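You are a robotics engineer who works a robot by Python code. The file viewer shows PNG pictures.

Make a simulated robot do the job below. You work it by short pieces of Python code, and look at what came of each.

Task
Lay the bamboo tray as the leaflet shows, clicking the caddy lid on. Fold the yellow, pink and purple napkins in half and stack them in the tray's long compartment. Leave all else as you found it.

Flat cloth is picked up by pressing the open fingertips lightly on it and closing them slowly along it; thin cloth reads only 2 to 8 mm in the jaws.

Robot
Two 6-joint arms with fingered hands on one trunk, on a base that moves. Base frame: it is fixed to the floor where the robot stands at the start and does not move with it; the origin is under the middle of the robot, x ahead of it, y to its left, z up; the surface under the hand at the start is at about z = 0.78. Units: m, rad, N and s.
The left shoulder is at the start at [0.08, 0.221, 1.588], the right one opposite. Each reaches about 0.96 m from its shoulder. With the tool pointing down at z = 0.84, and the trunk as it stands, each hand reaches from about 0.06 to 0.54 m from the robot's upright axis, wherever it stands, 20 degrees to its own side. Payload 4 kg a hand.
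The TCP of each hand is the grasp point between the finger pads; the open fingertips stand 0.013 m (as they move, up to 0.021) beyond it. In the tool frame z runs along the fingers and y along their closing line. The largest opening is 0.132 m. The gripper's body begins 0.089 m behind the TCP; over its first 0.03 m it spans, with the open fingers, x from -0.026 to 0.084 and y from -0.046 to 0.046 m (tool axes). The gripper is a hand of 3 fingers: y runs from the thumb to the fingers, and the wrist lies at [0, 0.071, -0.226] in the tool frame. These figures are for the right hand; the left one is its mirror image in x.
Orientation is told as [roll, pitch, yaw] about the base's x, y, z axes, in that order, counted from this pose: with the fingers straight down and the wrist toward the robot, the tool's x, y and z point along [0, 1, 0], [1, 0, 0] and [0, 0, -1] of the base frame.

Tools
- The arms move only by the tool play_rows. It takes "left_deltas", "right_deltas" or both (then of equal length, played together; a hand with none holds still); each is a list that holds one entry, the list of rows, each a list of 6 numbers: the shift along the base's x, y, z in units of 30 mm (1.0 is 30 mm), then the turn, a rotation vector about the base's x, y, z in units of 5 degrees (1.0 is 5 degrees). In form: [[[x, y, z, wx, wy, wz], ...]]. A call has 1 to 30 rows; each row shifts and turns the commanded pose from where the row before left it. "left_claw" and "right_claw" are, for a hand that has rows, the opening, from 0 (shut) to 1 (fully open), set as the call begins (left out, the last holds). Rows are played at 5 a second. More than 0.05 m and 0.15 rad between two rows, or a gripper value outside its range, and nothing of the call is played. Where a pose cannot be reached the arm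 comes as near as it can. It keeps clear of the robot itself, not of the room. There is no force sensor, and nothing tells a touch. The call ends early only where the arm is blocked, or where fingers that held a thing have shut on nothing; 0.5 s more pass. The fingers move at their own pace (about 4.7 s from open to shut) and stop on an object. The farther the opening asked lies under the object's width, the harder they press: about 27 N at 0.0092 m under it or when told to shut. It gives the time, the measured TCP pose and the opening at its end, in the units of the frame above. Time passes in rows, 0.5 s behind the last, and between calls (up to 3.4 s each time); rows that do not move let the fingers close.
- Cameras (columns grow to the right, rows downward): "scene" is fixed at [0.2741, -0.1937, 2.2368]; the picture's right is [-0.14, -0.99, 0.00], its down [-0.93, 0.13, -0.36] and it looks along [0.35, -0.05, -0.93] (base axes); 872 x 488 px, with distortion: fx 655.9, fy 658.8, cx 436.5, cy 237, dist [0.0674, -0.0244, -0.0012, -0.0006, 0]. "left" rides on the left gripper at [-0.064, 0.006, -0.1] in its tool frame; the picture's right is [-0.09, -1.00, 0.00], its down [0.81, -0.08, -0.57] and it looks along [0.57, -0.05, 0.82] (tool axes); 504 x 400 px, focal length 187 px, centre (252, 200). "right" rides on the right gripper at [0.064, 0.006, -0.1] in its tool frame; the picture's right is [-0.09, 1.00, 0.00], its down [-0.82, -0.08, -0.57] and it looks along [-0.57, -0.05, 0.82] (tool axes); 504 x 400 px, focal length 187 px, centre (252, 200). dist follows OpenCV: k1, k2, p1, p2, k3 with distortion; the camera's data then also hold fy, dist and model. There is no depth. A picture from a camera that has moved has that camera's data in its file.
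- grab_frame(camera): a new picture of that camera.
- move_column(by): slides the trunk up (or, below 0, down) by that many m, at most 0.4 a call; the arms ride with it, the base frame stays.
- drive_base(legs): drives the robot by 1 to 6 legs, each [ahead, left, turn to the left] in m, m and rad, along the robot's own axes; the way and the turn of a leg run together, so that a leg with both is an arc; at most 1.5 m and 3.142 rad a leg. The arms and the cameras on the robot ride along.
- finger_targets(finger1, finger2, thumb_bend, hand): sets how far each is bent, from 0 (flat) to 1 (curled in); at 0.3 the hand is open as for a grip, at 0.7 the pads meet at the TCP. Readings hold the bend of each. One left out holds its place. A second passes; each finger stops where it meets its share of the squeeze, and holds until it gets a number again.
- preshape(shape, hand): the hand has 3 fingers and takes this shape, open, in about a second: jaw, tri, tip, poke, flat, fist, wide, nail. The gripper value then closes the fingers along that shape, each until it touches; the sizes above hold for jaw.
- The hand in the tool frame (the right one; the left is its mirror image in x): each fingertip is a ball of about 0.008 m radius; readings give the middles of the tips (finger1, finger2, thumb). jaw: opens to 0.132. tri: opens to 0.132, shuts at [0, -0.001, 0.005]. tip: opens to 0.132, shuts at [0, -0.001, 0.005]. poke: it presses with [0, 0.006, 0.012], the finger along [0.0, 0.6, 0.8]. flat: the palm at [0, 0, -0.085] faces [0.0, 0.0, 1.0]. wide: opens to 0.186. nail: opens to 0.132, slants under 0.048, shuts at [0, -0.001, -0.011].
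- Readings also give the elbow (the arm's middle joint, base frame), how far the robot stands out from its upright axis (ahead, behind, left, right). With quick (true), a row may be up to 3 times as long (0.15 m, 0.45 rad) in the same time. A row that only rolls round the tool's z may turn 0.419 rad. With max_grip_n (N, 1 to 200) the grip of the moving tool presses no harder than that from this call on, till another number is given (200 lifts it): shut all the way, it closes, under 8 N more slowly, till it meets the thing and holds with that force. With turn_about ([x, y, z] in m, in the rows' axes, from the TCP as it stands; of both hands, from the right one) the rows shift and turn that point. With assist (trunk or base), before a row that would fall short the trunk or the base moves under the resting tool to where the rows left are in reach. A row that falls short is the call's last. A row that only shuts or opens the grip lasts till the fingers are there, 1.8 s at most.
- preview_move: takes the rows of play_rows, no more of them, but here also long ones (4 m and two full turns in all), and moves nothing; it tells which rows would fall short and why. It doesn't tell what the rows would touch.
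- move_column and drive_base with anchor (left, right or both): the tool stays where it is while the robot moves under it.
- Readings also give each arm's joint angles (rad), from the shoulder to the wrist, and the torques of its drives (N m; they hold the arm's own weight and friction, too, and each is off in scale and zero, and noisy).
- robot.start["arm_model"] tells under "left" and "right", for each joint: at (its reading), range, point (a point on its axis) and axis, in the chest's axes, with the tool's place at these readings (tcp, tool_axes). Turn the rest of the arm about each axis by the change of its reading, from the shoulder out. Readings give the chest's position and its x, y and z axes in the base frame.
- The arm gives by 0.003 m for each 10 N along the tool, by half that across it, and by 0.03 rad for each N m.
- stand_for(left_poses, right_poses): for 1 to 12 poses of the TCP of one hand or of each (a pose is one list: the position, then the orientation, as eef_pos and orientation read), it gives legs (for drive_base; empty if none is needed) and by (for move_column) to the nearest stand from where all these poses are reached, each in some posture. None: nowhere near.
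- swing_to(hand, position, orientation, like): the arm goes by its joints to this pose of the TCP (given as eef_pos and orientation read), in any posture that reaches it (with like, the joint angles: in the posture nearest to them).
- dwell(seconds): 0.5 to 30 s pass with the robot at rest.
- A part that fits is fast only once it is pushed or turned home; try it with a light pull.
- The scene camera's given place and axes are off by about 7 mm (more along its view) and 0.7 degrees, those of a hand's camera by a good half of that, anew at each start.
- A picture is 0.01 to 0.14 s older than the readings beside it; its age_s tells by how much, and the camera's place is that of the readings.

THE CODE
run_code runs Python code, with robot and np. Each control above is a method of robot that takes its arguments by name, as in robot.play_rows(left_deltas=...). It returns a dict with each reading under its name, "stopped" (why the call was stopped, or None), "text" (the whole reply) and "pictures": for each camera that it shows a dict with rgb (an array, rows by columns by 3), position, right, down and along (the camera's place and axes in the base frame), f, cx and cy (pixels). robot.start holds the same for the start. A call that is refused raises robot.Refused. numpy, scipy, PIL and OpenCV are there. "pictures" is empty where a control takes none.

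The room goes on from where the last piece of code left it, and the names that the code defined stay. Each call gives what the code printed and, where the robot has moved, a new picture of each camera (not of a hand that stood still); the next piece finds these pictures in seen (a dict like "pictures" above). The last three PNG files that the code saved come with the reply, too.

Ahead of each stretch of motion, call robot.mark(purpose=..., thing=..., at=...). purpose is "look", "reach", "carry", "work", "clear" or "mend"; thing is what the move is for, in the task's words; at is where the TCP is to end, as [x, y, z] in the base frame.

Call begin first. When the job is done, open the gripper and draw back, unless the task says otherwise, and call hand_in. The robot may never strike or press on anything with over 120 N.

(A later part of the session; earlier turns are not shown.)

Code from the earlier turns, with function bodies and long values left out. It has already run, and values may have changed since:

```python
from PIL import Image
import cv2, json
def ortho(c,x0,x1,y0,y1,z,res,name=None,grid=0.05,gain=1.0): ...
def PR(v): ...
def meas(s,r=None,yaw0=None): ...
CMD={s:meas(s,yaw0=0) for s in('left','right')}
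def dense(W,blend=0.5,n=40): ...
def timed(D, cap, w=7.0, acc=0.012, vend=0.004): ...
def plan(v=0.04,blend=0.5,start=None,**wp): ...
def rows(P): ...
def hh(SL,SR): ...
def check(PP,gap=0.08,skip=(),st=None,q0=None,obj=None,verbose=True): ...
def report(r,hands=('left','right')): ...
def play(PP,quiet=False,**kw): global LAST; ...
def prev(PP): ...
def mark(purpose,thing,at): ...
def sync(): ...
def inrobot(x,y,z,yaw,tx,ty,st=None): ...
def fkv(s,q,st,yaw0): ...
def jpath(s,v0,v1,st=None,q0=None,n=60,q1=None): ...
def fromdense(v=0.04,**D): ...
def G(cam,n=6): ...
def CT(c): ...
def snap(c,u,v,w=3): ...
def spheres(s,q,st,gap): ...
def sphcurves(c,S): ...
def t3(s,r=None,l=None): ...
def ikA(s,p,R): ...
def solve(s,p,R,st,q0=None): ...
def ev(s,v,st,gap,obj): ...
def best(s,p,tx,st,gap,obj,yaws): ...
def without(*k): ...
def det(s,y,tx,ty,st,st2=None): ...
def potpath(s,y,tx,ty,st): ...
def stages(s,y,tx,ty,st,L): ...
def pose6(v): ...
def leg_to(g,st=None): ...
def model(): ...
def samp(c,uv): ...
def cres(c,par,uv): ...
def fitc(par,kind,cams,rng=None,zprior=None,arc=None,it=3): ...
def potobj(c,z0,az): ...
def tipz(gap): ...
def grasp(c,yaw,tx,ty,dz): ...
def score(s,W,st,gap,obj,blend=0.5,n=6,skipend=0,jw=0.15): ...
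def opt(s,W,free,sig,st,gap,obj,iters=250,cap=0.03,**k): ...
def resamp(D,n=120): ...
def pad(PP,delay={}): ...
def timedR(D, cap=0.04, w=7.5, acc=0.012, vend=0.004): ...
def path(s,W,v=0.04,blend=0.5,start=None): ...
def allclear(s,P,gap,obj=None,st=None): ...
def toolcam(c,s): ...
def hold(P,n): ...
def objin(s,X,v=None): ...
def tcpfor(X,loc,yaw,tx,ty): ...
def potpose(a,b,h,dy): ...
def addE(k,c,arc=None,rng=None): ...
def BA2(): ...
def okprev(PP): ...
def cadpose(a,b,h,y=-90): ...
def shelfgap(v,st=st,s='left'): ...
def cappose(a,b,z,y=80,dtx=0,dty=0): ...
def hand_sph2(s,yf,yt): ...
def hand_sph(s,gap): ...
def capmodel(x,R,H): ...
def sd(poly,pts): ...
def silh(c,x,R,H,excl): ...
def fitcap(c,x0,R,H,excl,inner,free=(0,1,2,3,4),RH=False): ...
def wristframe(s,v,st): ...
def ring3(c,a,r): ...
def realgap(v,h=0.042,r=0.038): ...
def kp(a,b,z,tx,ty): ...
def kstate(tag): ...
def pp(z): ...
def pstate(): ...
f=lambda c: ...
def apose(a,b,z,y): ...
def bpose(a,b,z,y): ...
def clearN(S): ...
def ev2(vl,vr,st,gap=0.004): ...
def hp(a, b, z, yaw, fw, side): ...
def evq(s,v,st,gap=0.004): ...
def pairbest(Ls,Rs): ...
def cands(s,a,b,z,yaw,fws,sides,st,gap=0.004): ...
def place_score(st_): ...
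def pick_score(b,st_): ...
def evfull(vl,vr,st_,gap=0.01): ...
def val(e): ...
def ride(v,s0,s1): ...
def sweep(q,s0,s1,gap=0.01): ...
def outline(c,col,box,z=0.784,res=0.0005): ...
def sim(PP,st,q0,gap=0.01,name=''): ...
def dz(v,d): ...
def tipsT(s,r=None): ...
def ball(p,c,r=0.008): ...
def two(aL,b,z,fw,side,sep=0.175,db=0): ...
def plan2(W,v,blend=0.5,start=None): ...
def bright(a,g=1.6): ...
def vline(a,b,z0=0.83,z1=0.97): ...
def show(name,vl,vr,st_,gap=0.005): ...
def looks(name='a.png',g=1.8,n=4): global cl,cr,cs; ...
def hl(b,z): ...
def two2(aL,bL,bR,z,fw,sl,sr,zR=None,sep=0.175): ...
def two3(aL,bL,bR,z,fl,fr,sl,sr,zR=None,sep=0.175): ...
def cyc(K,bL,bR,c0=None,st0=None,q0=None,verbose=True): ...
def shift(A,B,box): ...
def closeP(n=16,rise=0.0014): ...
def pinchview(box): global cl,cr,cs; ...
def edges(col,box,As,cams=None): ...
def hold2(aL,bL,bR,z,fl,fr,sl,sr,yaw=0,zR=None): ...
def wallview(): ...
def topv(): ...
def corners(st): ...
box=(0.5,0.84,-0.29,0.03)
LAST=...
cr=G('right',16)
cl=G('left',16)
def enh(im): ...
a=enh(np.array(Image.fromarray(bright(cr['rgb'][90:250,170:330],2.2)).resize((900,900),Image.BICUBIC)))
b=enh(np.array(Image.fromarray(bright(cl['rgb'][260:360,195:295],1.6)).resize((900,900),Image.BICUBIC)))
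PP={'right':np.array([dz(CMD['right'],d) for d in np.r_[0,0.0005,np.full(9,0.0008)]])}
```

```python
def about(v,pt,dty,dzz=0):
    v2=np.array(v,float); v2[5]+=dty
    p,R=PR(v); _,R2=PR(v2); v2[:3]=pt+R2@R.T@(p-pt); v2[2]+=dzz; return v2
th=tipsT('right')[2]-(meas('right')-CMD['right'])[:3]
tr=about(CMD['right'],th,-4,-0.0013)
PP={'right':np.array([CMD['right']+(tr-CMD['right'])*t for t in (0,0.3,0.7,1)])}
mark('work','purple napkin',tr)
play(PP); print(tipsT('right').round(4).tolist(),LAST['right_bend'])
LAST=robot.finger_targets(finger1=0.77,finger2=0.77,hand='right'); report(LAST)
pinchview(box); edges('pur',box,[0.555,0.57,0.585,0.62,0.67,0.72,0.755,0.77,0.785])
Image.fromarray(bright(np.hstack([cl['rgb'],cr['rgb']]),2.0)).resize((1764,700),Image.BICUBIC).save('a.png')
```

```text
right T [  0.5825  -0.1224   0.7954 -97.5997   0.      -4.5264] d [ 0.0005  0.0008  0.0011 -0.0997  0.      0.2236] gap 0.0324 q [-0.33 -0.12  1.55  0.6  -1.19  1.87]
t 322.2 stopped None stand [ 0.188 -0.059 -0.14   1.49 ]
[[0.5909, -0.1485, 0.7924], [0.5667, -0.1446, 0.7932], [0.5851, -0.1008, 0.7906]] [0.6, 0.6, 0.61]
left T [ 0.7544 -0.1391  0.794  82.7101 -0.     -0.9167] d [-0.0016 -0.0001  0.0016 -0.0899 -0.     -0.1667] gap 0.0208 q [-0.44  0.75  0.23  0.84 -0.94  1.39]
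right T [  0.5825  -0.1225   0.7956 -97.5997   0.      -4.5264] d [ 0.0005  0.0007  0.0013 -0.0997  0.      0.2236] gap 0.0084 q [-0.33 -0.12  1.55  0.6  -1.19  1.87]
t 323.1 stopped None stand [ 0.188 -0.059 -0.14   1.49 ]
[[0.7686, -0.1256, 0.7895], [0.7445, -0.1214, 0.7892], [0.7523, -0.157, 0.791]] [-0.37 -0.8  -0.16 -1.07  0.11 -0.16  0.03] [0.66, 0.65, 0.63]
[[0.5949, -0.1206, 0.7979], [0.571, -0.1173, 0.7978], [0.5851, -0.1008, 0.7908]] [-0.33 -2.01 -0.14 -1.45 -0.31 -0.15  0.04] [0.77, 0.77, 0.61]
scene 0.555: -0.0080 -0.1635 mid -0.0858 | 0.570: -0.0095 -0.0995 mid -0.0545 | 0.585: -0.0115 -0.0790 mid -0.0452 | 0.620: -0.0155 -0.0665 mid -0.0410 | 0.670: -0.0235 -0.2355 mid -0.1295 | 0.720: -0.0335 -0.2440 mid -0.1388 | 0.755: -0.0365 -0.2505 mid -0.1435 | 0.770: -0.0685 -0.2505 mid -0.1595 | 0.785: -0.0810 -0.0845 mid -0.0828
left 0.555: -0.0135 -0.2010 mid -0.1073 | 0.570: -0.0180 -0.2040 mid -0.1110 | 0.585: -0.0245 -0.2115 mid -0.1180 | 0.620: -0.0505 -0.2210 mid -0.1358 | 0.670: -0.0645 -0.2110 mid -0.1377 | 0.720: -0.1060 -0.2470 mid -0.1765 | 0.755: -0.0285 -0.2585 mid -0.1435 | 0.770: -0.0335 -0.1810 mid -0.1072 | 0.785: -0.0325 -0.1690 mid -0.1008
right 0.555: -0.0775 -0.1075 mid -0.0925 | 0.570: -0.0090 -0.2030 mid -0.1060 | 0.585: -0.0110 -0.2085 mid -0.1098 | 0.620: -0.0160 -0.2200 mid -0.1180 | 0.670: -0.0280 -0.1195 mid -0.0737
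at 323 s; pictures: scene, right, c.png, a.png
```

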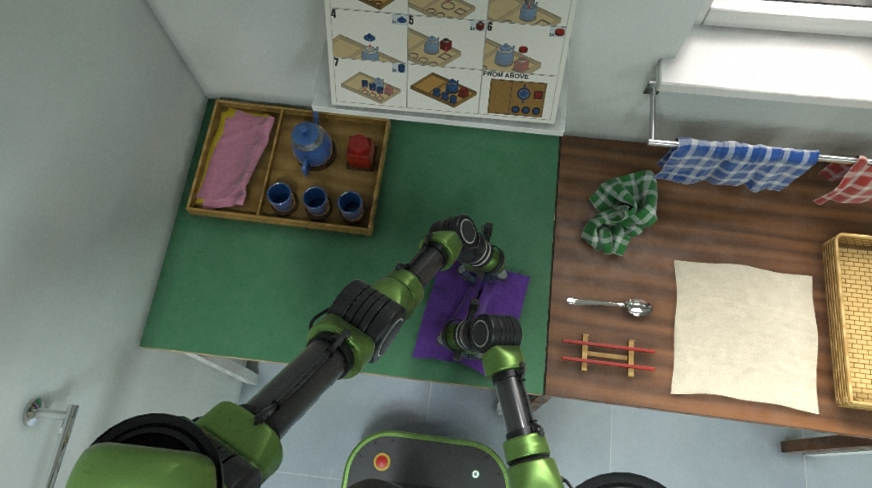

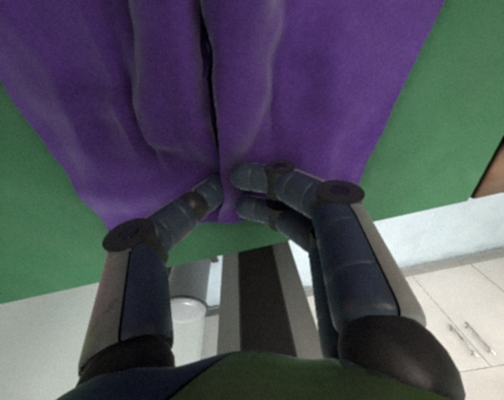

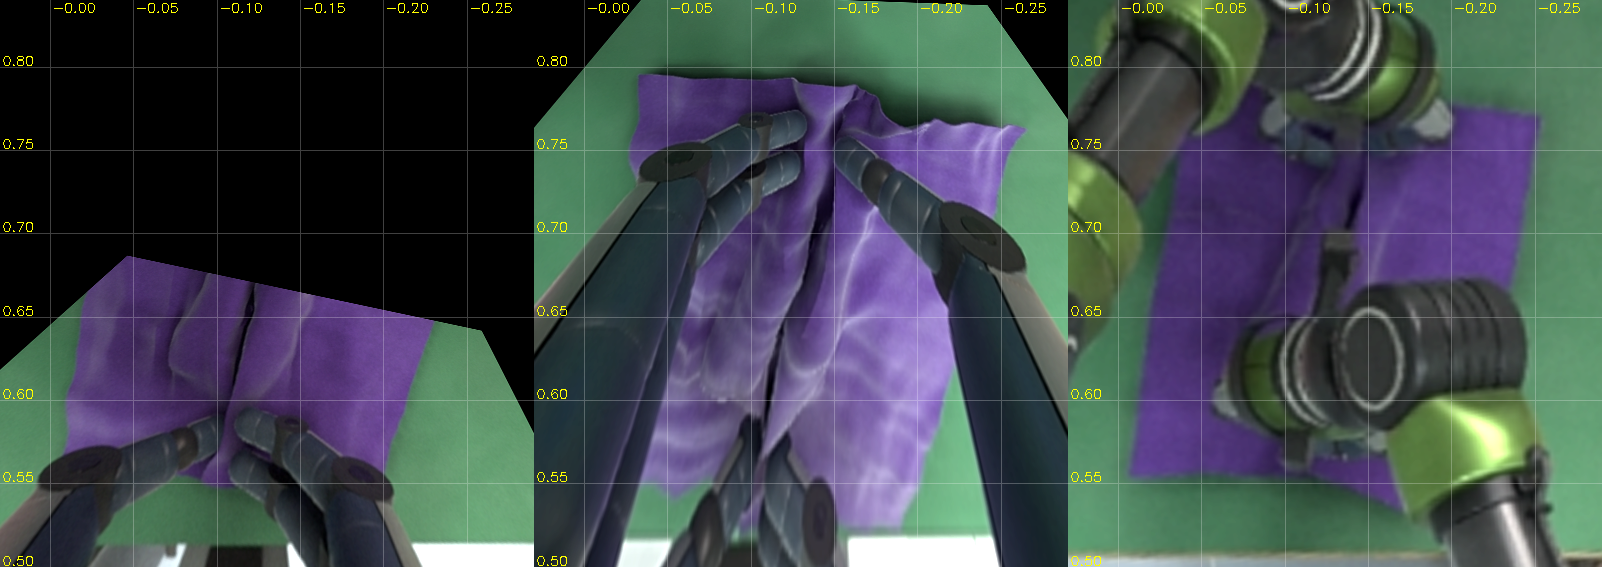

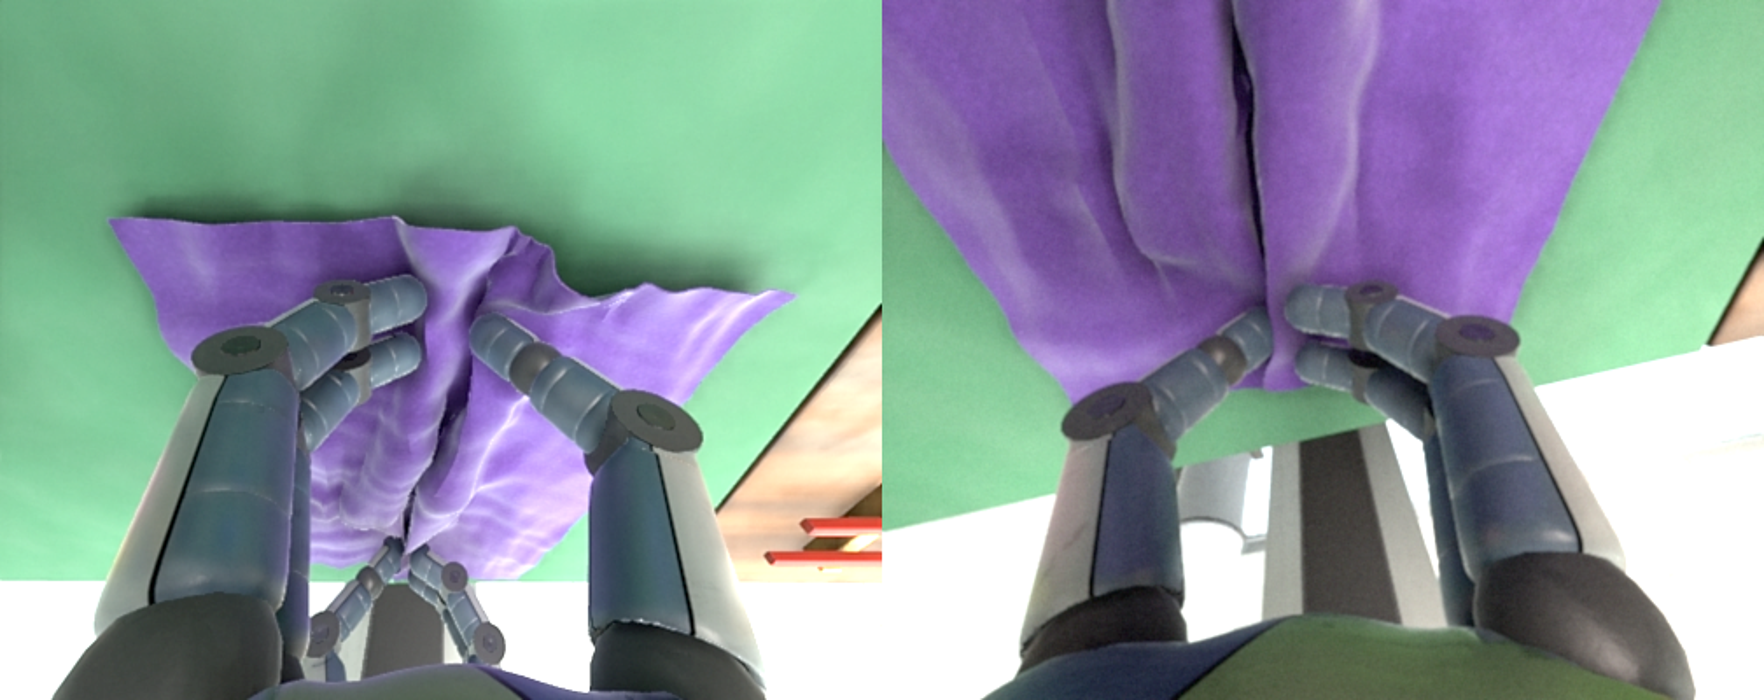

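```python
def zoom():
    global cr,cl
    cr=G('right',16); cl=G('left',16)
    a=enh(np.array(Image.fromarray(bright(cr['rgb'][90:250,165:325],2.2)).resize((900,900),Image.BICUBIC)))
    b=enh(np.array(Image.fromarray(bright(cl['rgb'][255:355,185:285],1.6)).resize((900,900),Image.BICUBIC)))
    Image.fromarray(np.hstack([a,b])).save('a.png')
zoom()
cs=G('scene',12)
ortho(CT(cs),0.50,0.82,-0.28,0.02,0.783,0.0003,name='c.png',grid=0.02,gain=1.8);
```

```text
at 323 s; pictures: a.png, c.png
```

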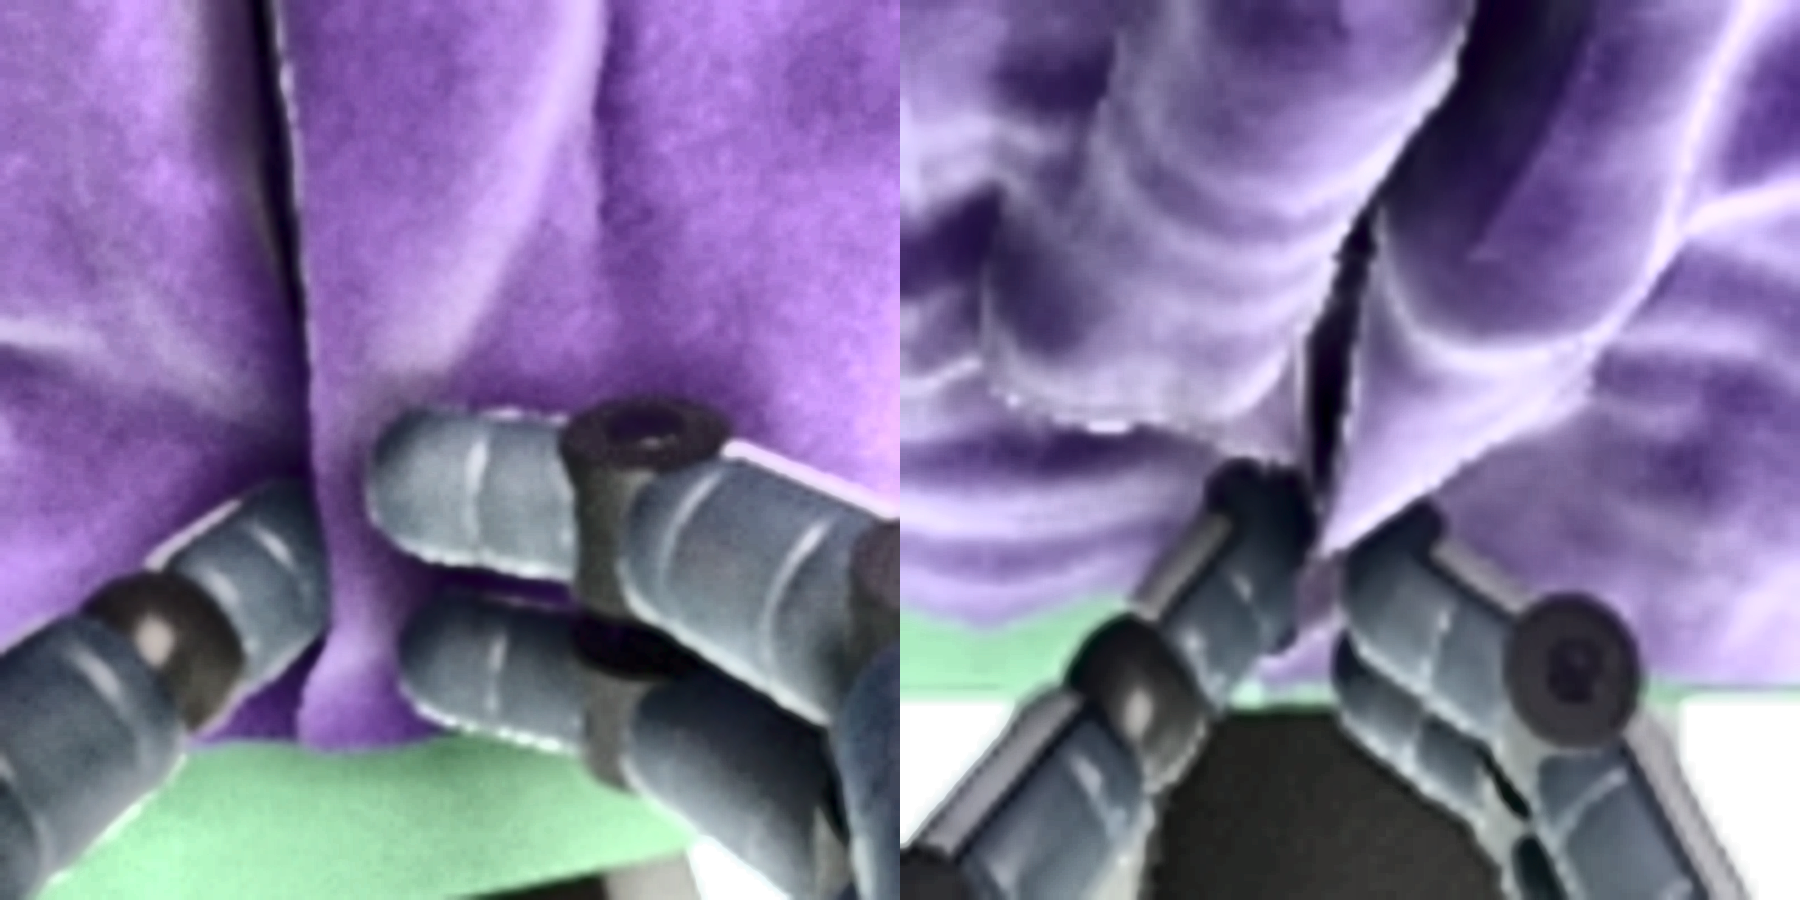

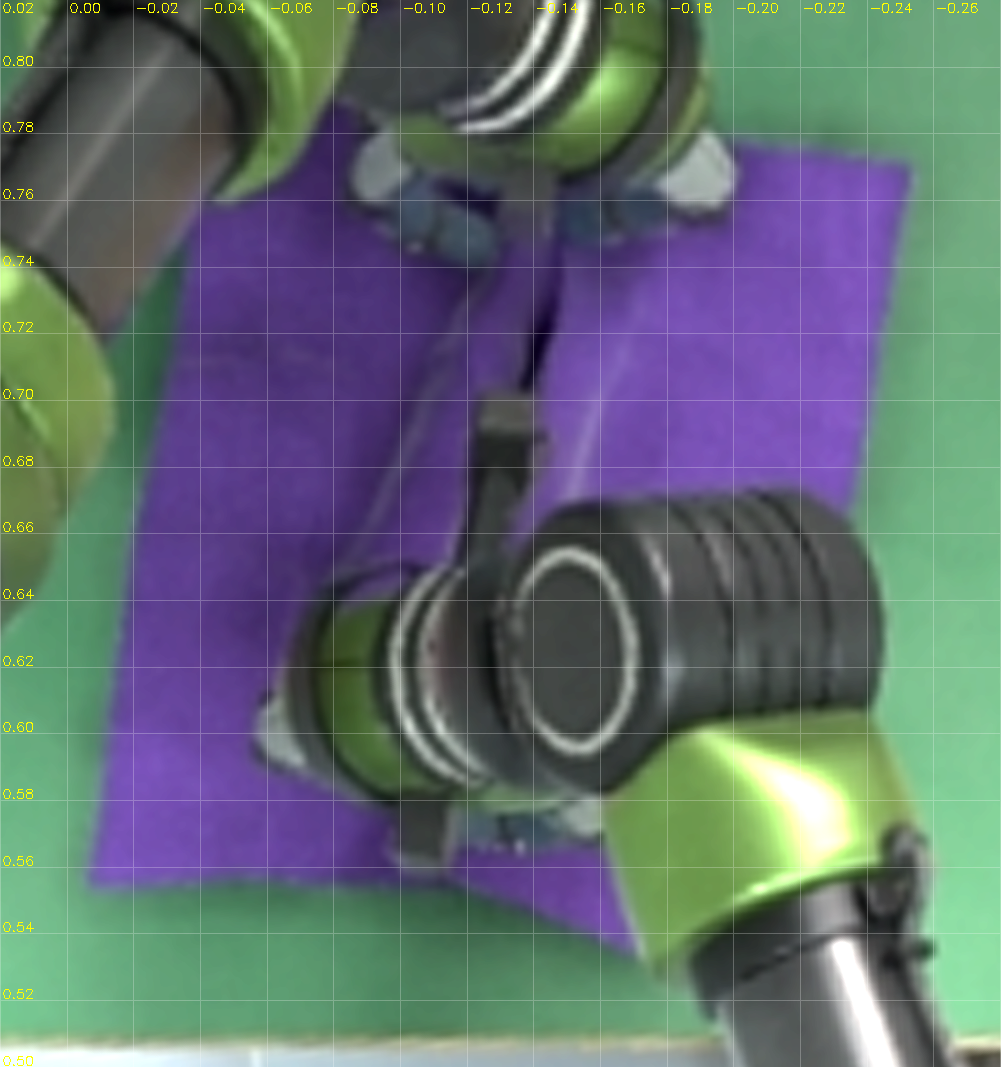

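```python
th=tipsT('right')[2]-(meas('right')-CMD['right'])[:3]
tr=about(CMD['right'],th,5.0,0.0003)
PP={'right':np.array([CMD['right']+(tr-CMD['right'])*t for t in (0,0.3,0.7,1)])}
mark('work','purple napkin',tr)
play(PP); print(tipsT('right').round(4).tolist(),LAST['right_bend'])
LAST=robot.finger_targets(finger1=0.64,finger2=0.64,hand='right'); report(LAST,['right'])
pinchview(box); edges('pur',box,[0.555,0.57,0.585,0.62,0.67,0.72,0.755,0.77,0.785]); zoom()
```

```text
right T [  0.5825  -0.1235   0.7938 -97.5997  -0.       0.4011] d [ 0.0005  0.      0.0011 -0.0997 -0.      0.1511] gap 0.0076 q [-0.27 -0.14  1.54  0.7  -1.18  1.77]
t 324.3 stopped None stand [ 0.188 -0.059 -0.14   1.49 ]
[[0.5952, -0.122, 0.7968], [0.571, -0.1174, 0.798], [0.5851, -0.1016, 0.7909]] [0.77, 0.77, 0.61]
right T [  0.5825  -0.1229   0.794  -97.5997  -0.       0.6303] d [ 0.0005  0.0006  0.0013 -0.0997 -0.      0.3803] gap 0.024 q [-0.27 -0.14  1.54  0.7  -1.18  1.77]
t 325.2 stopped None stand [ 0.188 -0.059 -0.14   1.49 ]
[[0.7686, -0.1255, 0.7895], [0.7444, -0.1213, 0.7892], [0.7523, -0.1569, 0.791]] [-0.15 -0.68 -0.03 -1.17  0.1  -0.12  0.02] [0.66, 0.65, 0.63]
[[0.5928, -0.1398, 0.7897], [0.5682, -0.1381, 0.7896], [0.5851, -0.1009, 0.7911]] [-0.36 -2.09 -0.18 -1.61 -0.66 -0.18  0.07] [0.66, 0.66, 0.61]
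scene 0.555: -0.0080 -0.1835 mid -0.0958 | 0.570: -0.0090 -0.1815 mid -0.0953 | 0.585: -0.0110 -0.0830 mid -0.0470 | 0.620: -0.0155 -0.0755 mid -0.0455 | 0.670: -0.0230 -0.2365 mid -0.1298 | 0.720: -0.0335 -0.2445 mid -0.1390 | 0.755: -0.0360 -0.2505 mid -0.1433 | 0.770: -0.0685 -0.2515 mid -0.1600
left 0.555: -0.0150 -0.2040 mid -0.1095 | 0.570: -0.0190 -0.2065 mid -0.1128 | 0.585: -0.0245 -0.2140 mid -0.1192 | 0.620: -0.0510 -0.2240 mid -0.1375 | 0.670: -0.0550 -0.2110 mid -0.1330 | 0.720: -0.1060 -0.2475 mid -0.1768 | 0.755: -0.0285 -0.2560 mid -0.1423 | 0.770: -0.0335 -0.1810 mid -0.1072 | 0.785: -0.0325 -0.1690 mid -0.1008
right 0.555: -0.0775 -0.1315 mid -0.1045 | 0.570: -0.0085 -0.2055 mid -0.1070 | 0.585: -0.0110 -0.2105 mid -0.1108 | 0.620: -0.0155 -0.2220 mid -0.1187 | 0.670: -0.0230 -0.1170 mid -0.0700
at 325 s; pictures: scene, right, c.png, a.png
```

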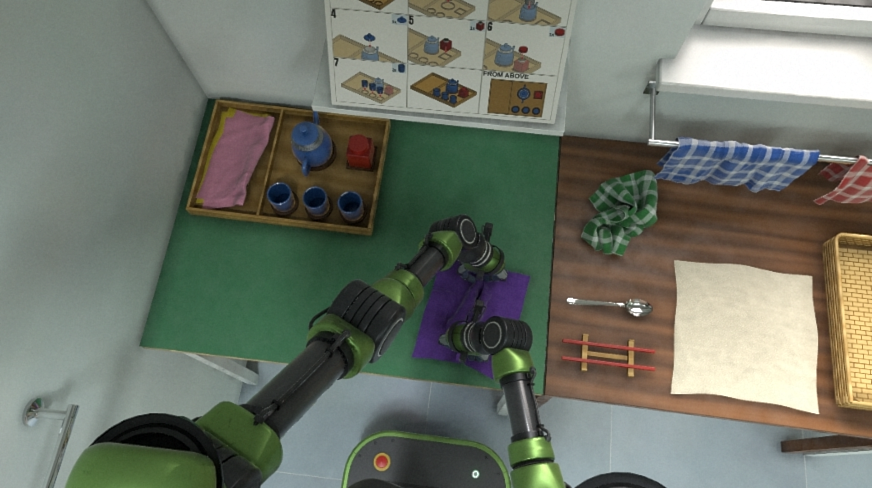

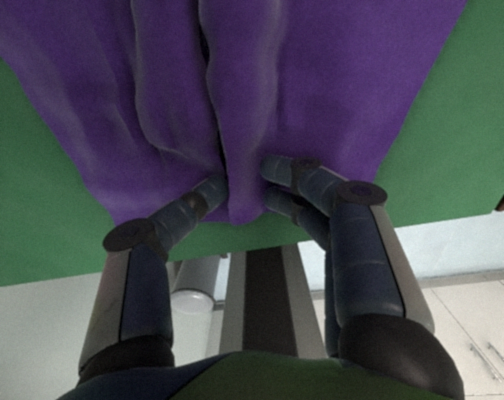

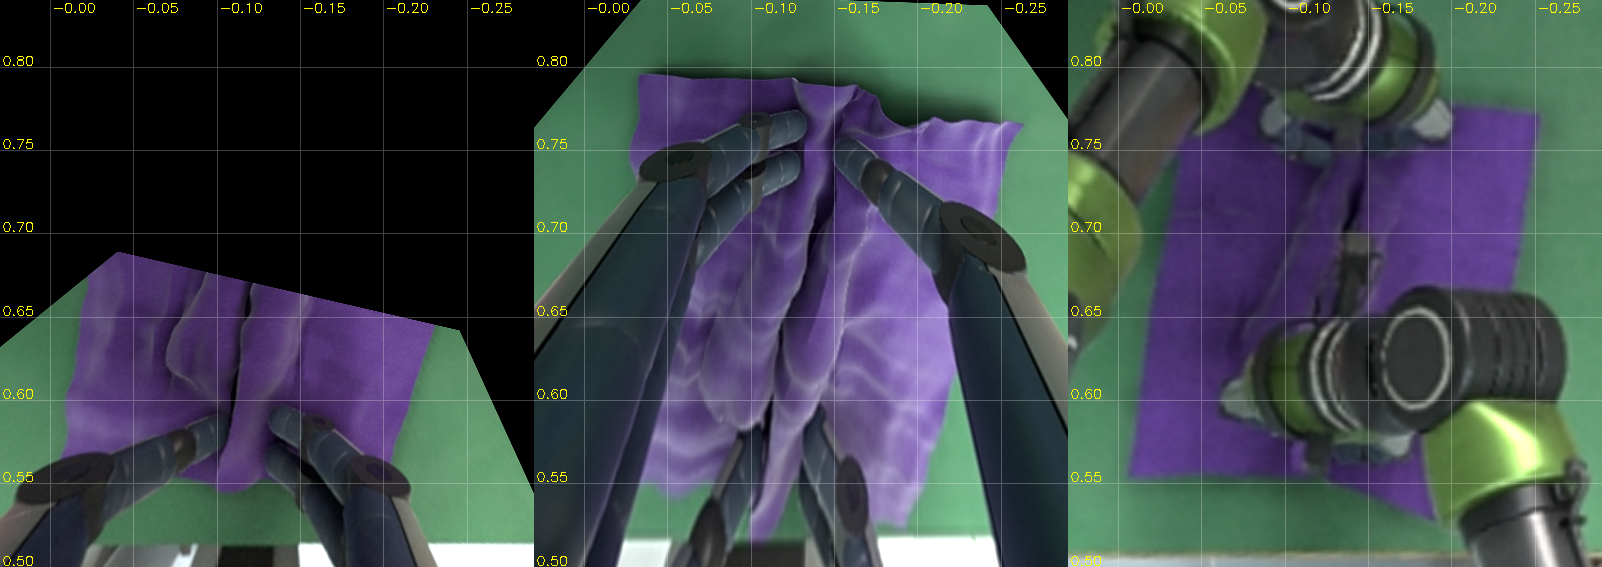

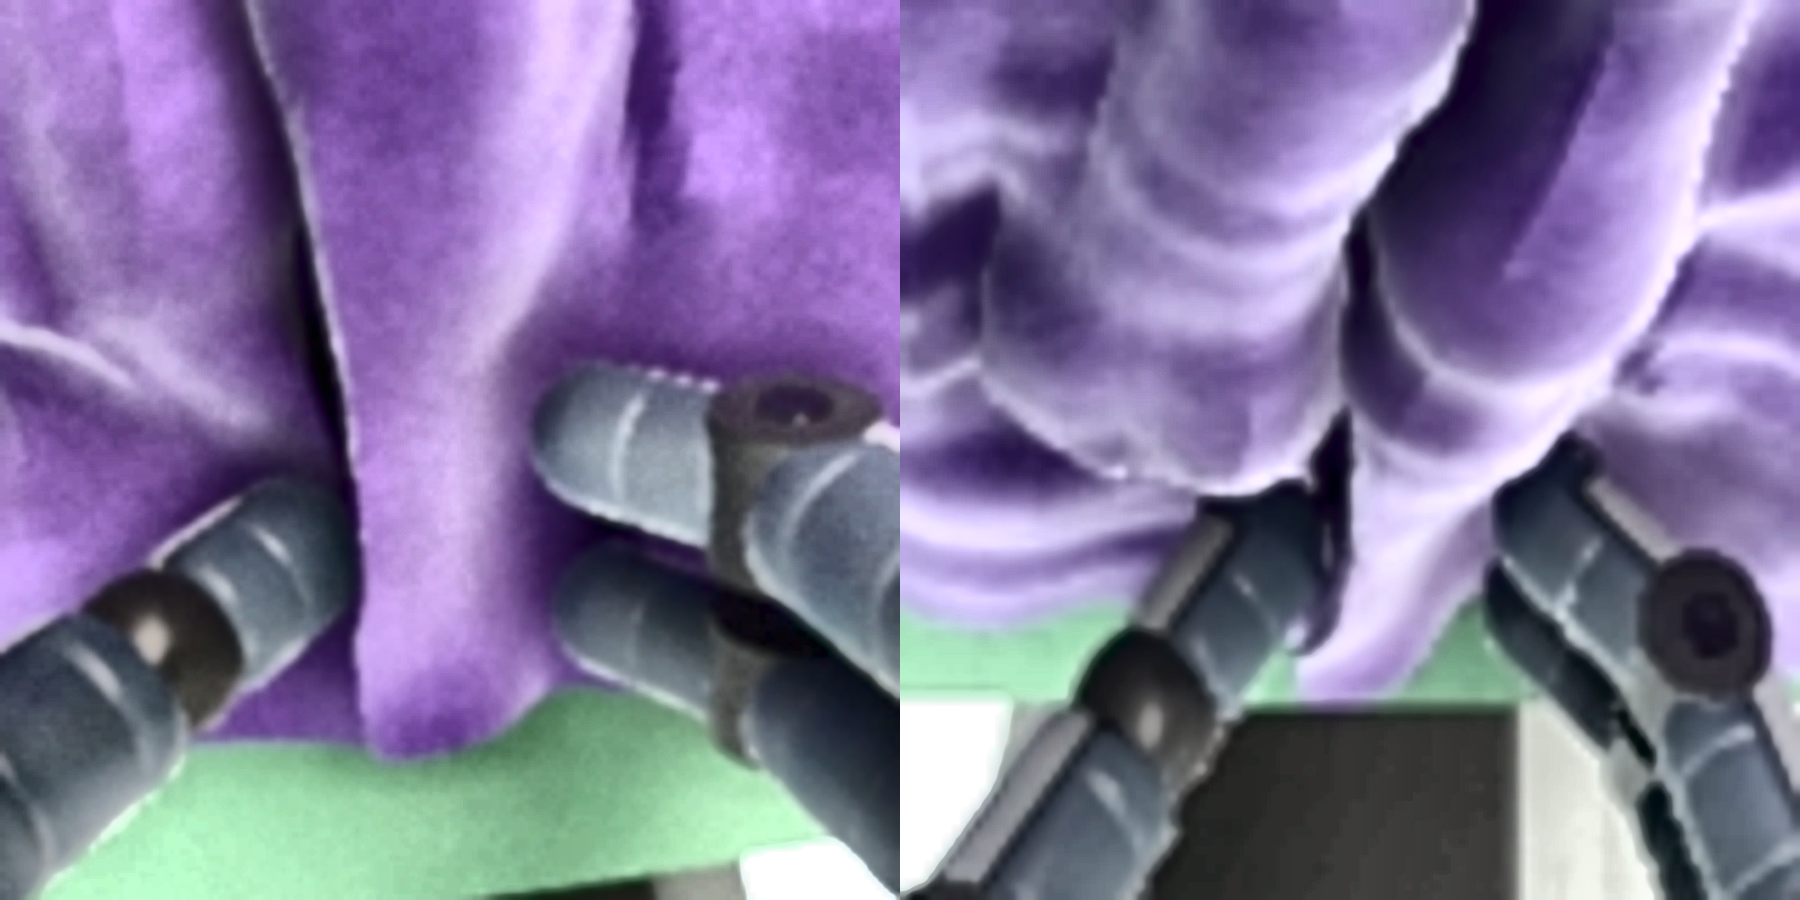

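```python
v0=CMD['right'].copy()
tr=np.array([0.5835,-0.1120,0.7975,-99.5,0,-0.6])
mark('mend','purple napkin',tr)
PP={'right':np.array([v0,dz(v0,0.0025),dz(v0,0.0045)])}
play(PP,quiet=True)
v1=CMD['right'].copy()
PP={'right':np.array([v1+(tr-v1)*(3*t*t-2*t**3) for t in np.linspace(0,1,7)])}
play(PP,right_claw=0.3)
pinchview(box); edges('pur',box,[0.555,0.57,0.585,0.62,0.67,0.72,0.755,0.77,0.785]); zoom()
```

```text
right T [  0.5837  -0.1119   0.7975 -99.6051   0.      -0.5157] d [ 0.0002  0.0001 -0.     -0.1051  0.      0.0843] gap 0.0396 q [-0.32 -0.13  1.55  0.66 -1.15  1.86]
t 327.4 stopped None stand [ 0.188 -0.059 -0.14   1.49 ]
[[0.7687, -0.1256, 0.7895], [0.7446, -0.1214, 0.7892], [0.7524, -0.1569, 0.791]] [-0.33 -1.01  0.03 -0.96  0.05  0.02 -0.04] [0.66, 0.65, 0.63]
[[0.5911, -0.1414, 0.7936], [0.5677, -0.1366, 0.7924], [0.5881, -0.084, 0.7935]] [-0.86 -0.05 -0.14  0.2  -0.19  0.08  0.14] [0.58, 0.58, 0.58]
scene 0.555: -0.0040 -0.1680 mid -0.0860 | 0.570: -0.0050 -0.1315 mid -0.0683 | 0.585: -0.0085 -0.0760 mid -0.0422 | 0.620: -0.0150 -0.0605 mid -0.0377 | 0.670: -0.0235 -0.2365 mid -0.1300 | 0.720: -0.0335 -0.2445 mid -0.1390 | 0.755: -0.0360 -0.2505 mid -0.1433 | 0.770: -0.0685 -0.2520 mid -0.1603 | 0.785: -0.0815 -0.0855 mid -0.0835
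left 0.555: -0.0135 -0.2045 mid -0.1090 | 0.570: -0.0190 -0.2065 mid -0.1128 | 0.585: -0.0230 -0.2140 mid -0.1185 | 0.620: -0.0505 -0.2260 mid -0.1383 | 0.670: -0.0645 -0.2110 mid -0.1377 | 0.720: -0.1060 -0.2475 mid -0.1768 | 0.755: -0.0285 -0.2560 mid -0.1423 | 0.770: -0.0335 -0.2120 mid -0.1227 | 0.785: -0.0325 -0.1695 mid -0.1010
right 0.555: -0.0530 -0.2020 mid -0.1275 | 0.570: -0.0770 -0.2055 mid -0.1413 | 0.585: -0.0085 -0.2110 mid -0.1098 | 0.620: -0.0150 -0.2220 mid -0.1185 | 0.670: -0.0230 -0.1180 mid -0.0705
at 327 s; pictures: scene, right, c.png, a.png
```

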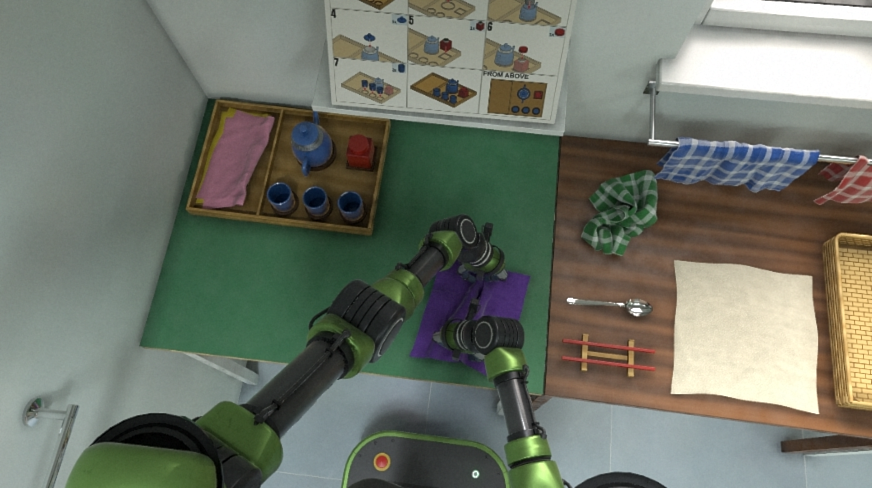

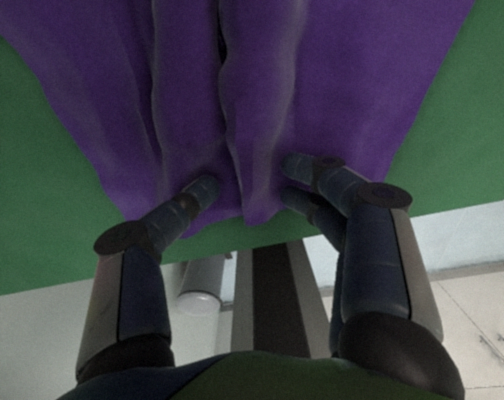

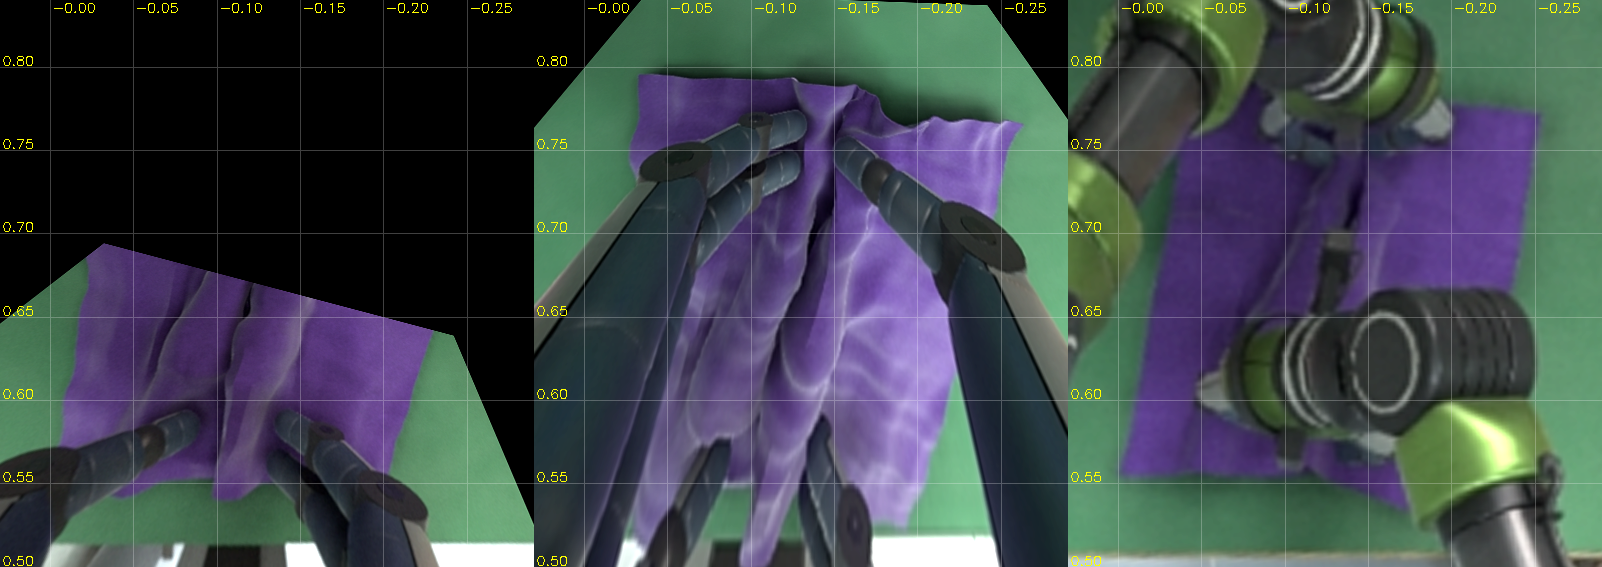

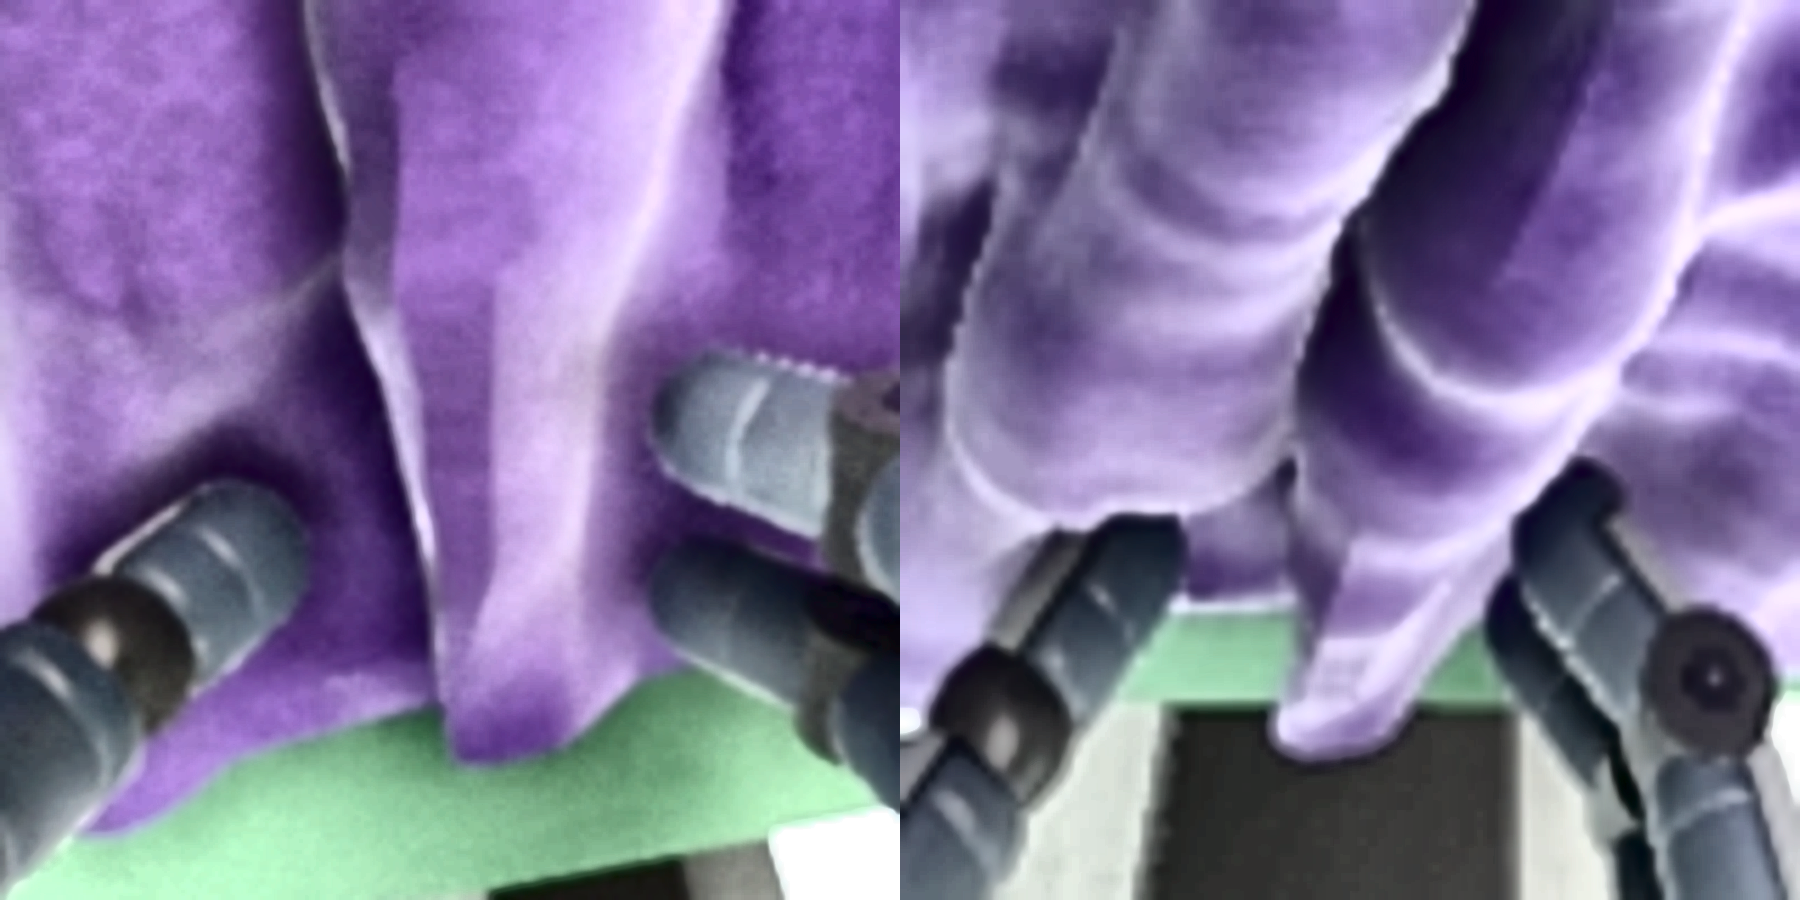

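```python
v0=CMD['right'].copy(); tr=v0+np.array([0.0007,0.005,-0.0045,0,0,0.2])
m=v0+np.array([0.0006,0.0045,-0.0012,0,0,0.1])
mark('work','purple napkin',tr)
PP={'right':np.array([v0,(v0+m)/2,m,(m+tr)/2,tr])}
play(PP); print(tipsT('right').round(4).tolist())
zz=np.interp(np.arange(11),[0,1,5,10],[0,0,0.0007,0.0011])
PP={s:np.array([dz(CMD[s],d) for d in zz+np.arange(11)*1e-6]) for s in CMD}
play(PP,left_claw=0,right_claw=0,max_grip_n=12)
pinchview(box); edges('pur',box,[0.555,0.57,0.585,0.62,0.67,0.72,0.755,0.77,0.785]); zoom()
```

```text
right T [  0.5842  -0.1066   0.7947 -99.4909  -0.1146  -0.4011] d [-0.      0.0004  0.0017  0.0091 -0.1146 -0.0011] gap 0.04 q [-0.33 -0.13  1.54  0.67 -1.13  1.86]
t 328.3 stopped None stand [ 0.188 -0.059 -0.14   1.49 ]
[[0.5916, -0.1361, 0.7907], [0.568, -0.1324, 0.7896], [0.5886, -0.0785, 0.7904]]
left T [ 0.7549 -0.1397  0.7943 82.7111  0.1146 -0.974 ] d [-0.0011 -0.0007  0.0008 -0.0889  0.1146 -0.224 ] gap 0.0052 q [-0.44  0.73  0.28  0.82 -0.96  1.41]
right T [  0.5851  -0.107    0.7954 -99.6047   0.1146  -0.4011] d [ 0.0009 -0.      0.0013 -0.1047  0.1146 -0.0011] gap 0.0 q [-0.33 -0.13  1.54  0.66 -1.14  1.87]
t 333.5 stopped None stand [ 0.189 -0.059 -0.14   1.489]
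[[0.768, -0.1356, 0.7905], [0.7437, -0.1332, 0.7918], [0.7544, -0.1464, 0.7935]] [ 0.    0.69 -0.21 -0.28  0.13 -0.05  0.01] [0.71, 0.72, 0.69]
[[0.595, -0.1158, 0.7895], [0.5722, -0.1133, 0.7919], [0.5862, -0.1022, 0.7924]] [-0.69 -2.86  0.32 -1.78 -0.25 -0.35  0.19] [0.7, 0.71, 0.7]
scene 0.555: -0.1220 -0.1630 mid -0.1425 | 0.570: -0.0095 -0.1600 mid -0.0848 | 0.585: -0.0140 -0.0760 mid -0.0450 | 0.620: -0.0215 -0.0550 mid -0.0383 | 0.670: -0.0315 -0.2265 mid -0.1290 | 0.720: -0.0470 -0.2390 mid -0.1430 | 0.755: -0.0600 -0.2490 mid -0.1545 | 0.770: -0.0710 -0.2080 mid -0.1395 | 0.785: -0.0780 -0.0930 mid -0.0855
left 0.555: -0.0215 -0.1845 mid -0.1030 | 0.570: -0.0265 -0.1910 mid -0.1087 | 0.585: -0.0320 -0.1960 mid -0.1140 | 0.620: -0.0630 -0.2080 mid -0.1355 | 0.670: -0.0780 -0.2005 mid -0.1393 | 0.720: -0.0235 -0.2415 mid -0.1325 | 0.755: -0.0375 -0.2575 mid -0.1475 | 0.770: -0.0410 -0.1780 mid -0.1095 | 0.785: -0.0520 -0.1675 mid -0.1098
right 0.555: -0.0890 -0.0920 mid -0.0905 | 0.570: -0.0080 -0.1860 mid -0.0970 | 0.585: -0.0140 -0.1935 mid -0.1038 | 0.620: -0.0215 -0.2075 mid -0.1145 | 0.670: -0.0315 -0.1185 mid -0.0750
at 333 s; pictures: scene, right, left, c.png, a.png
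```

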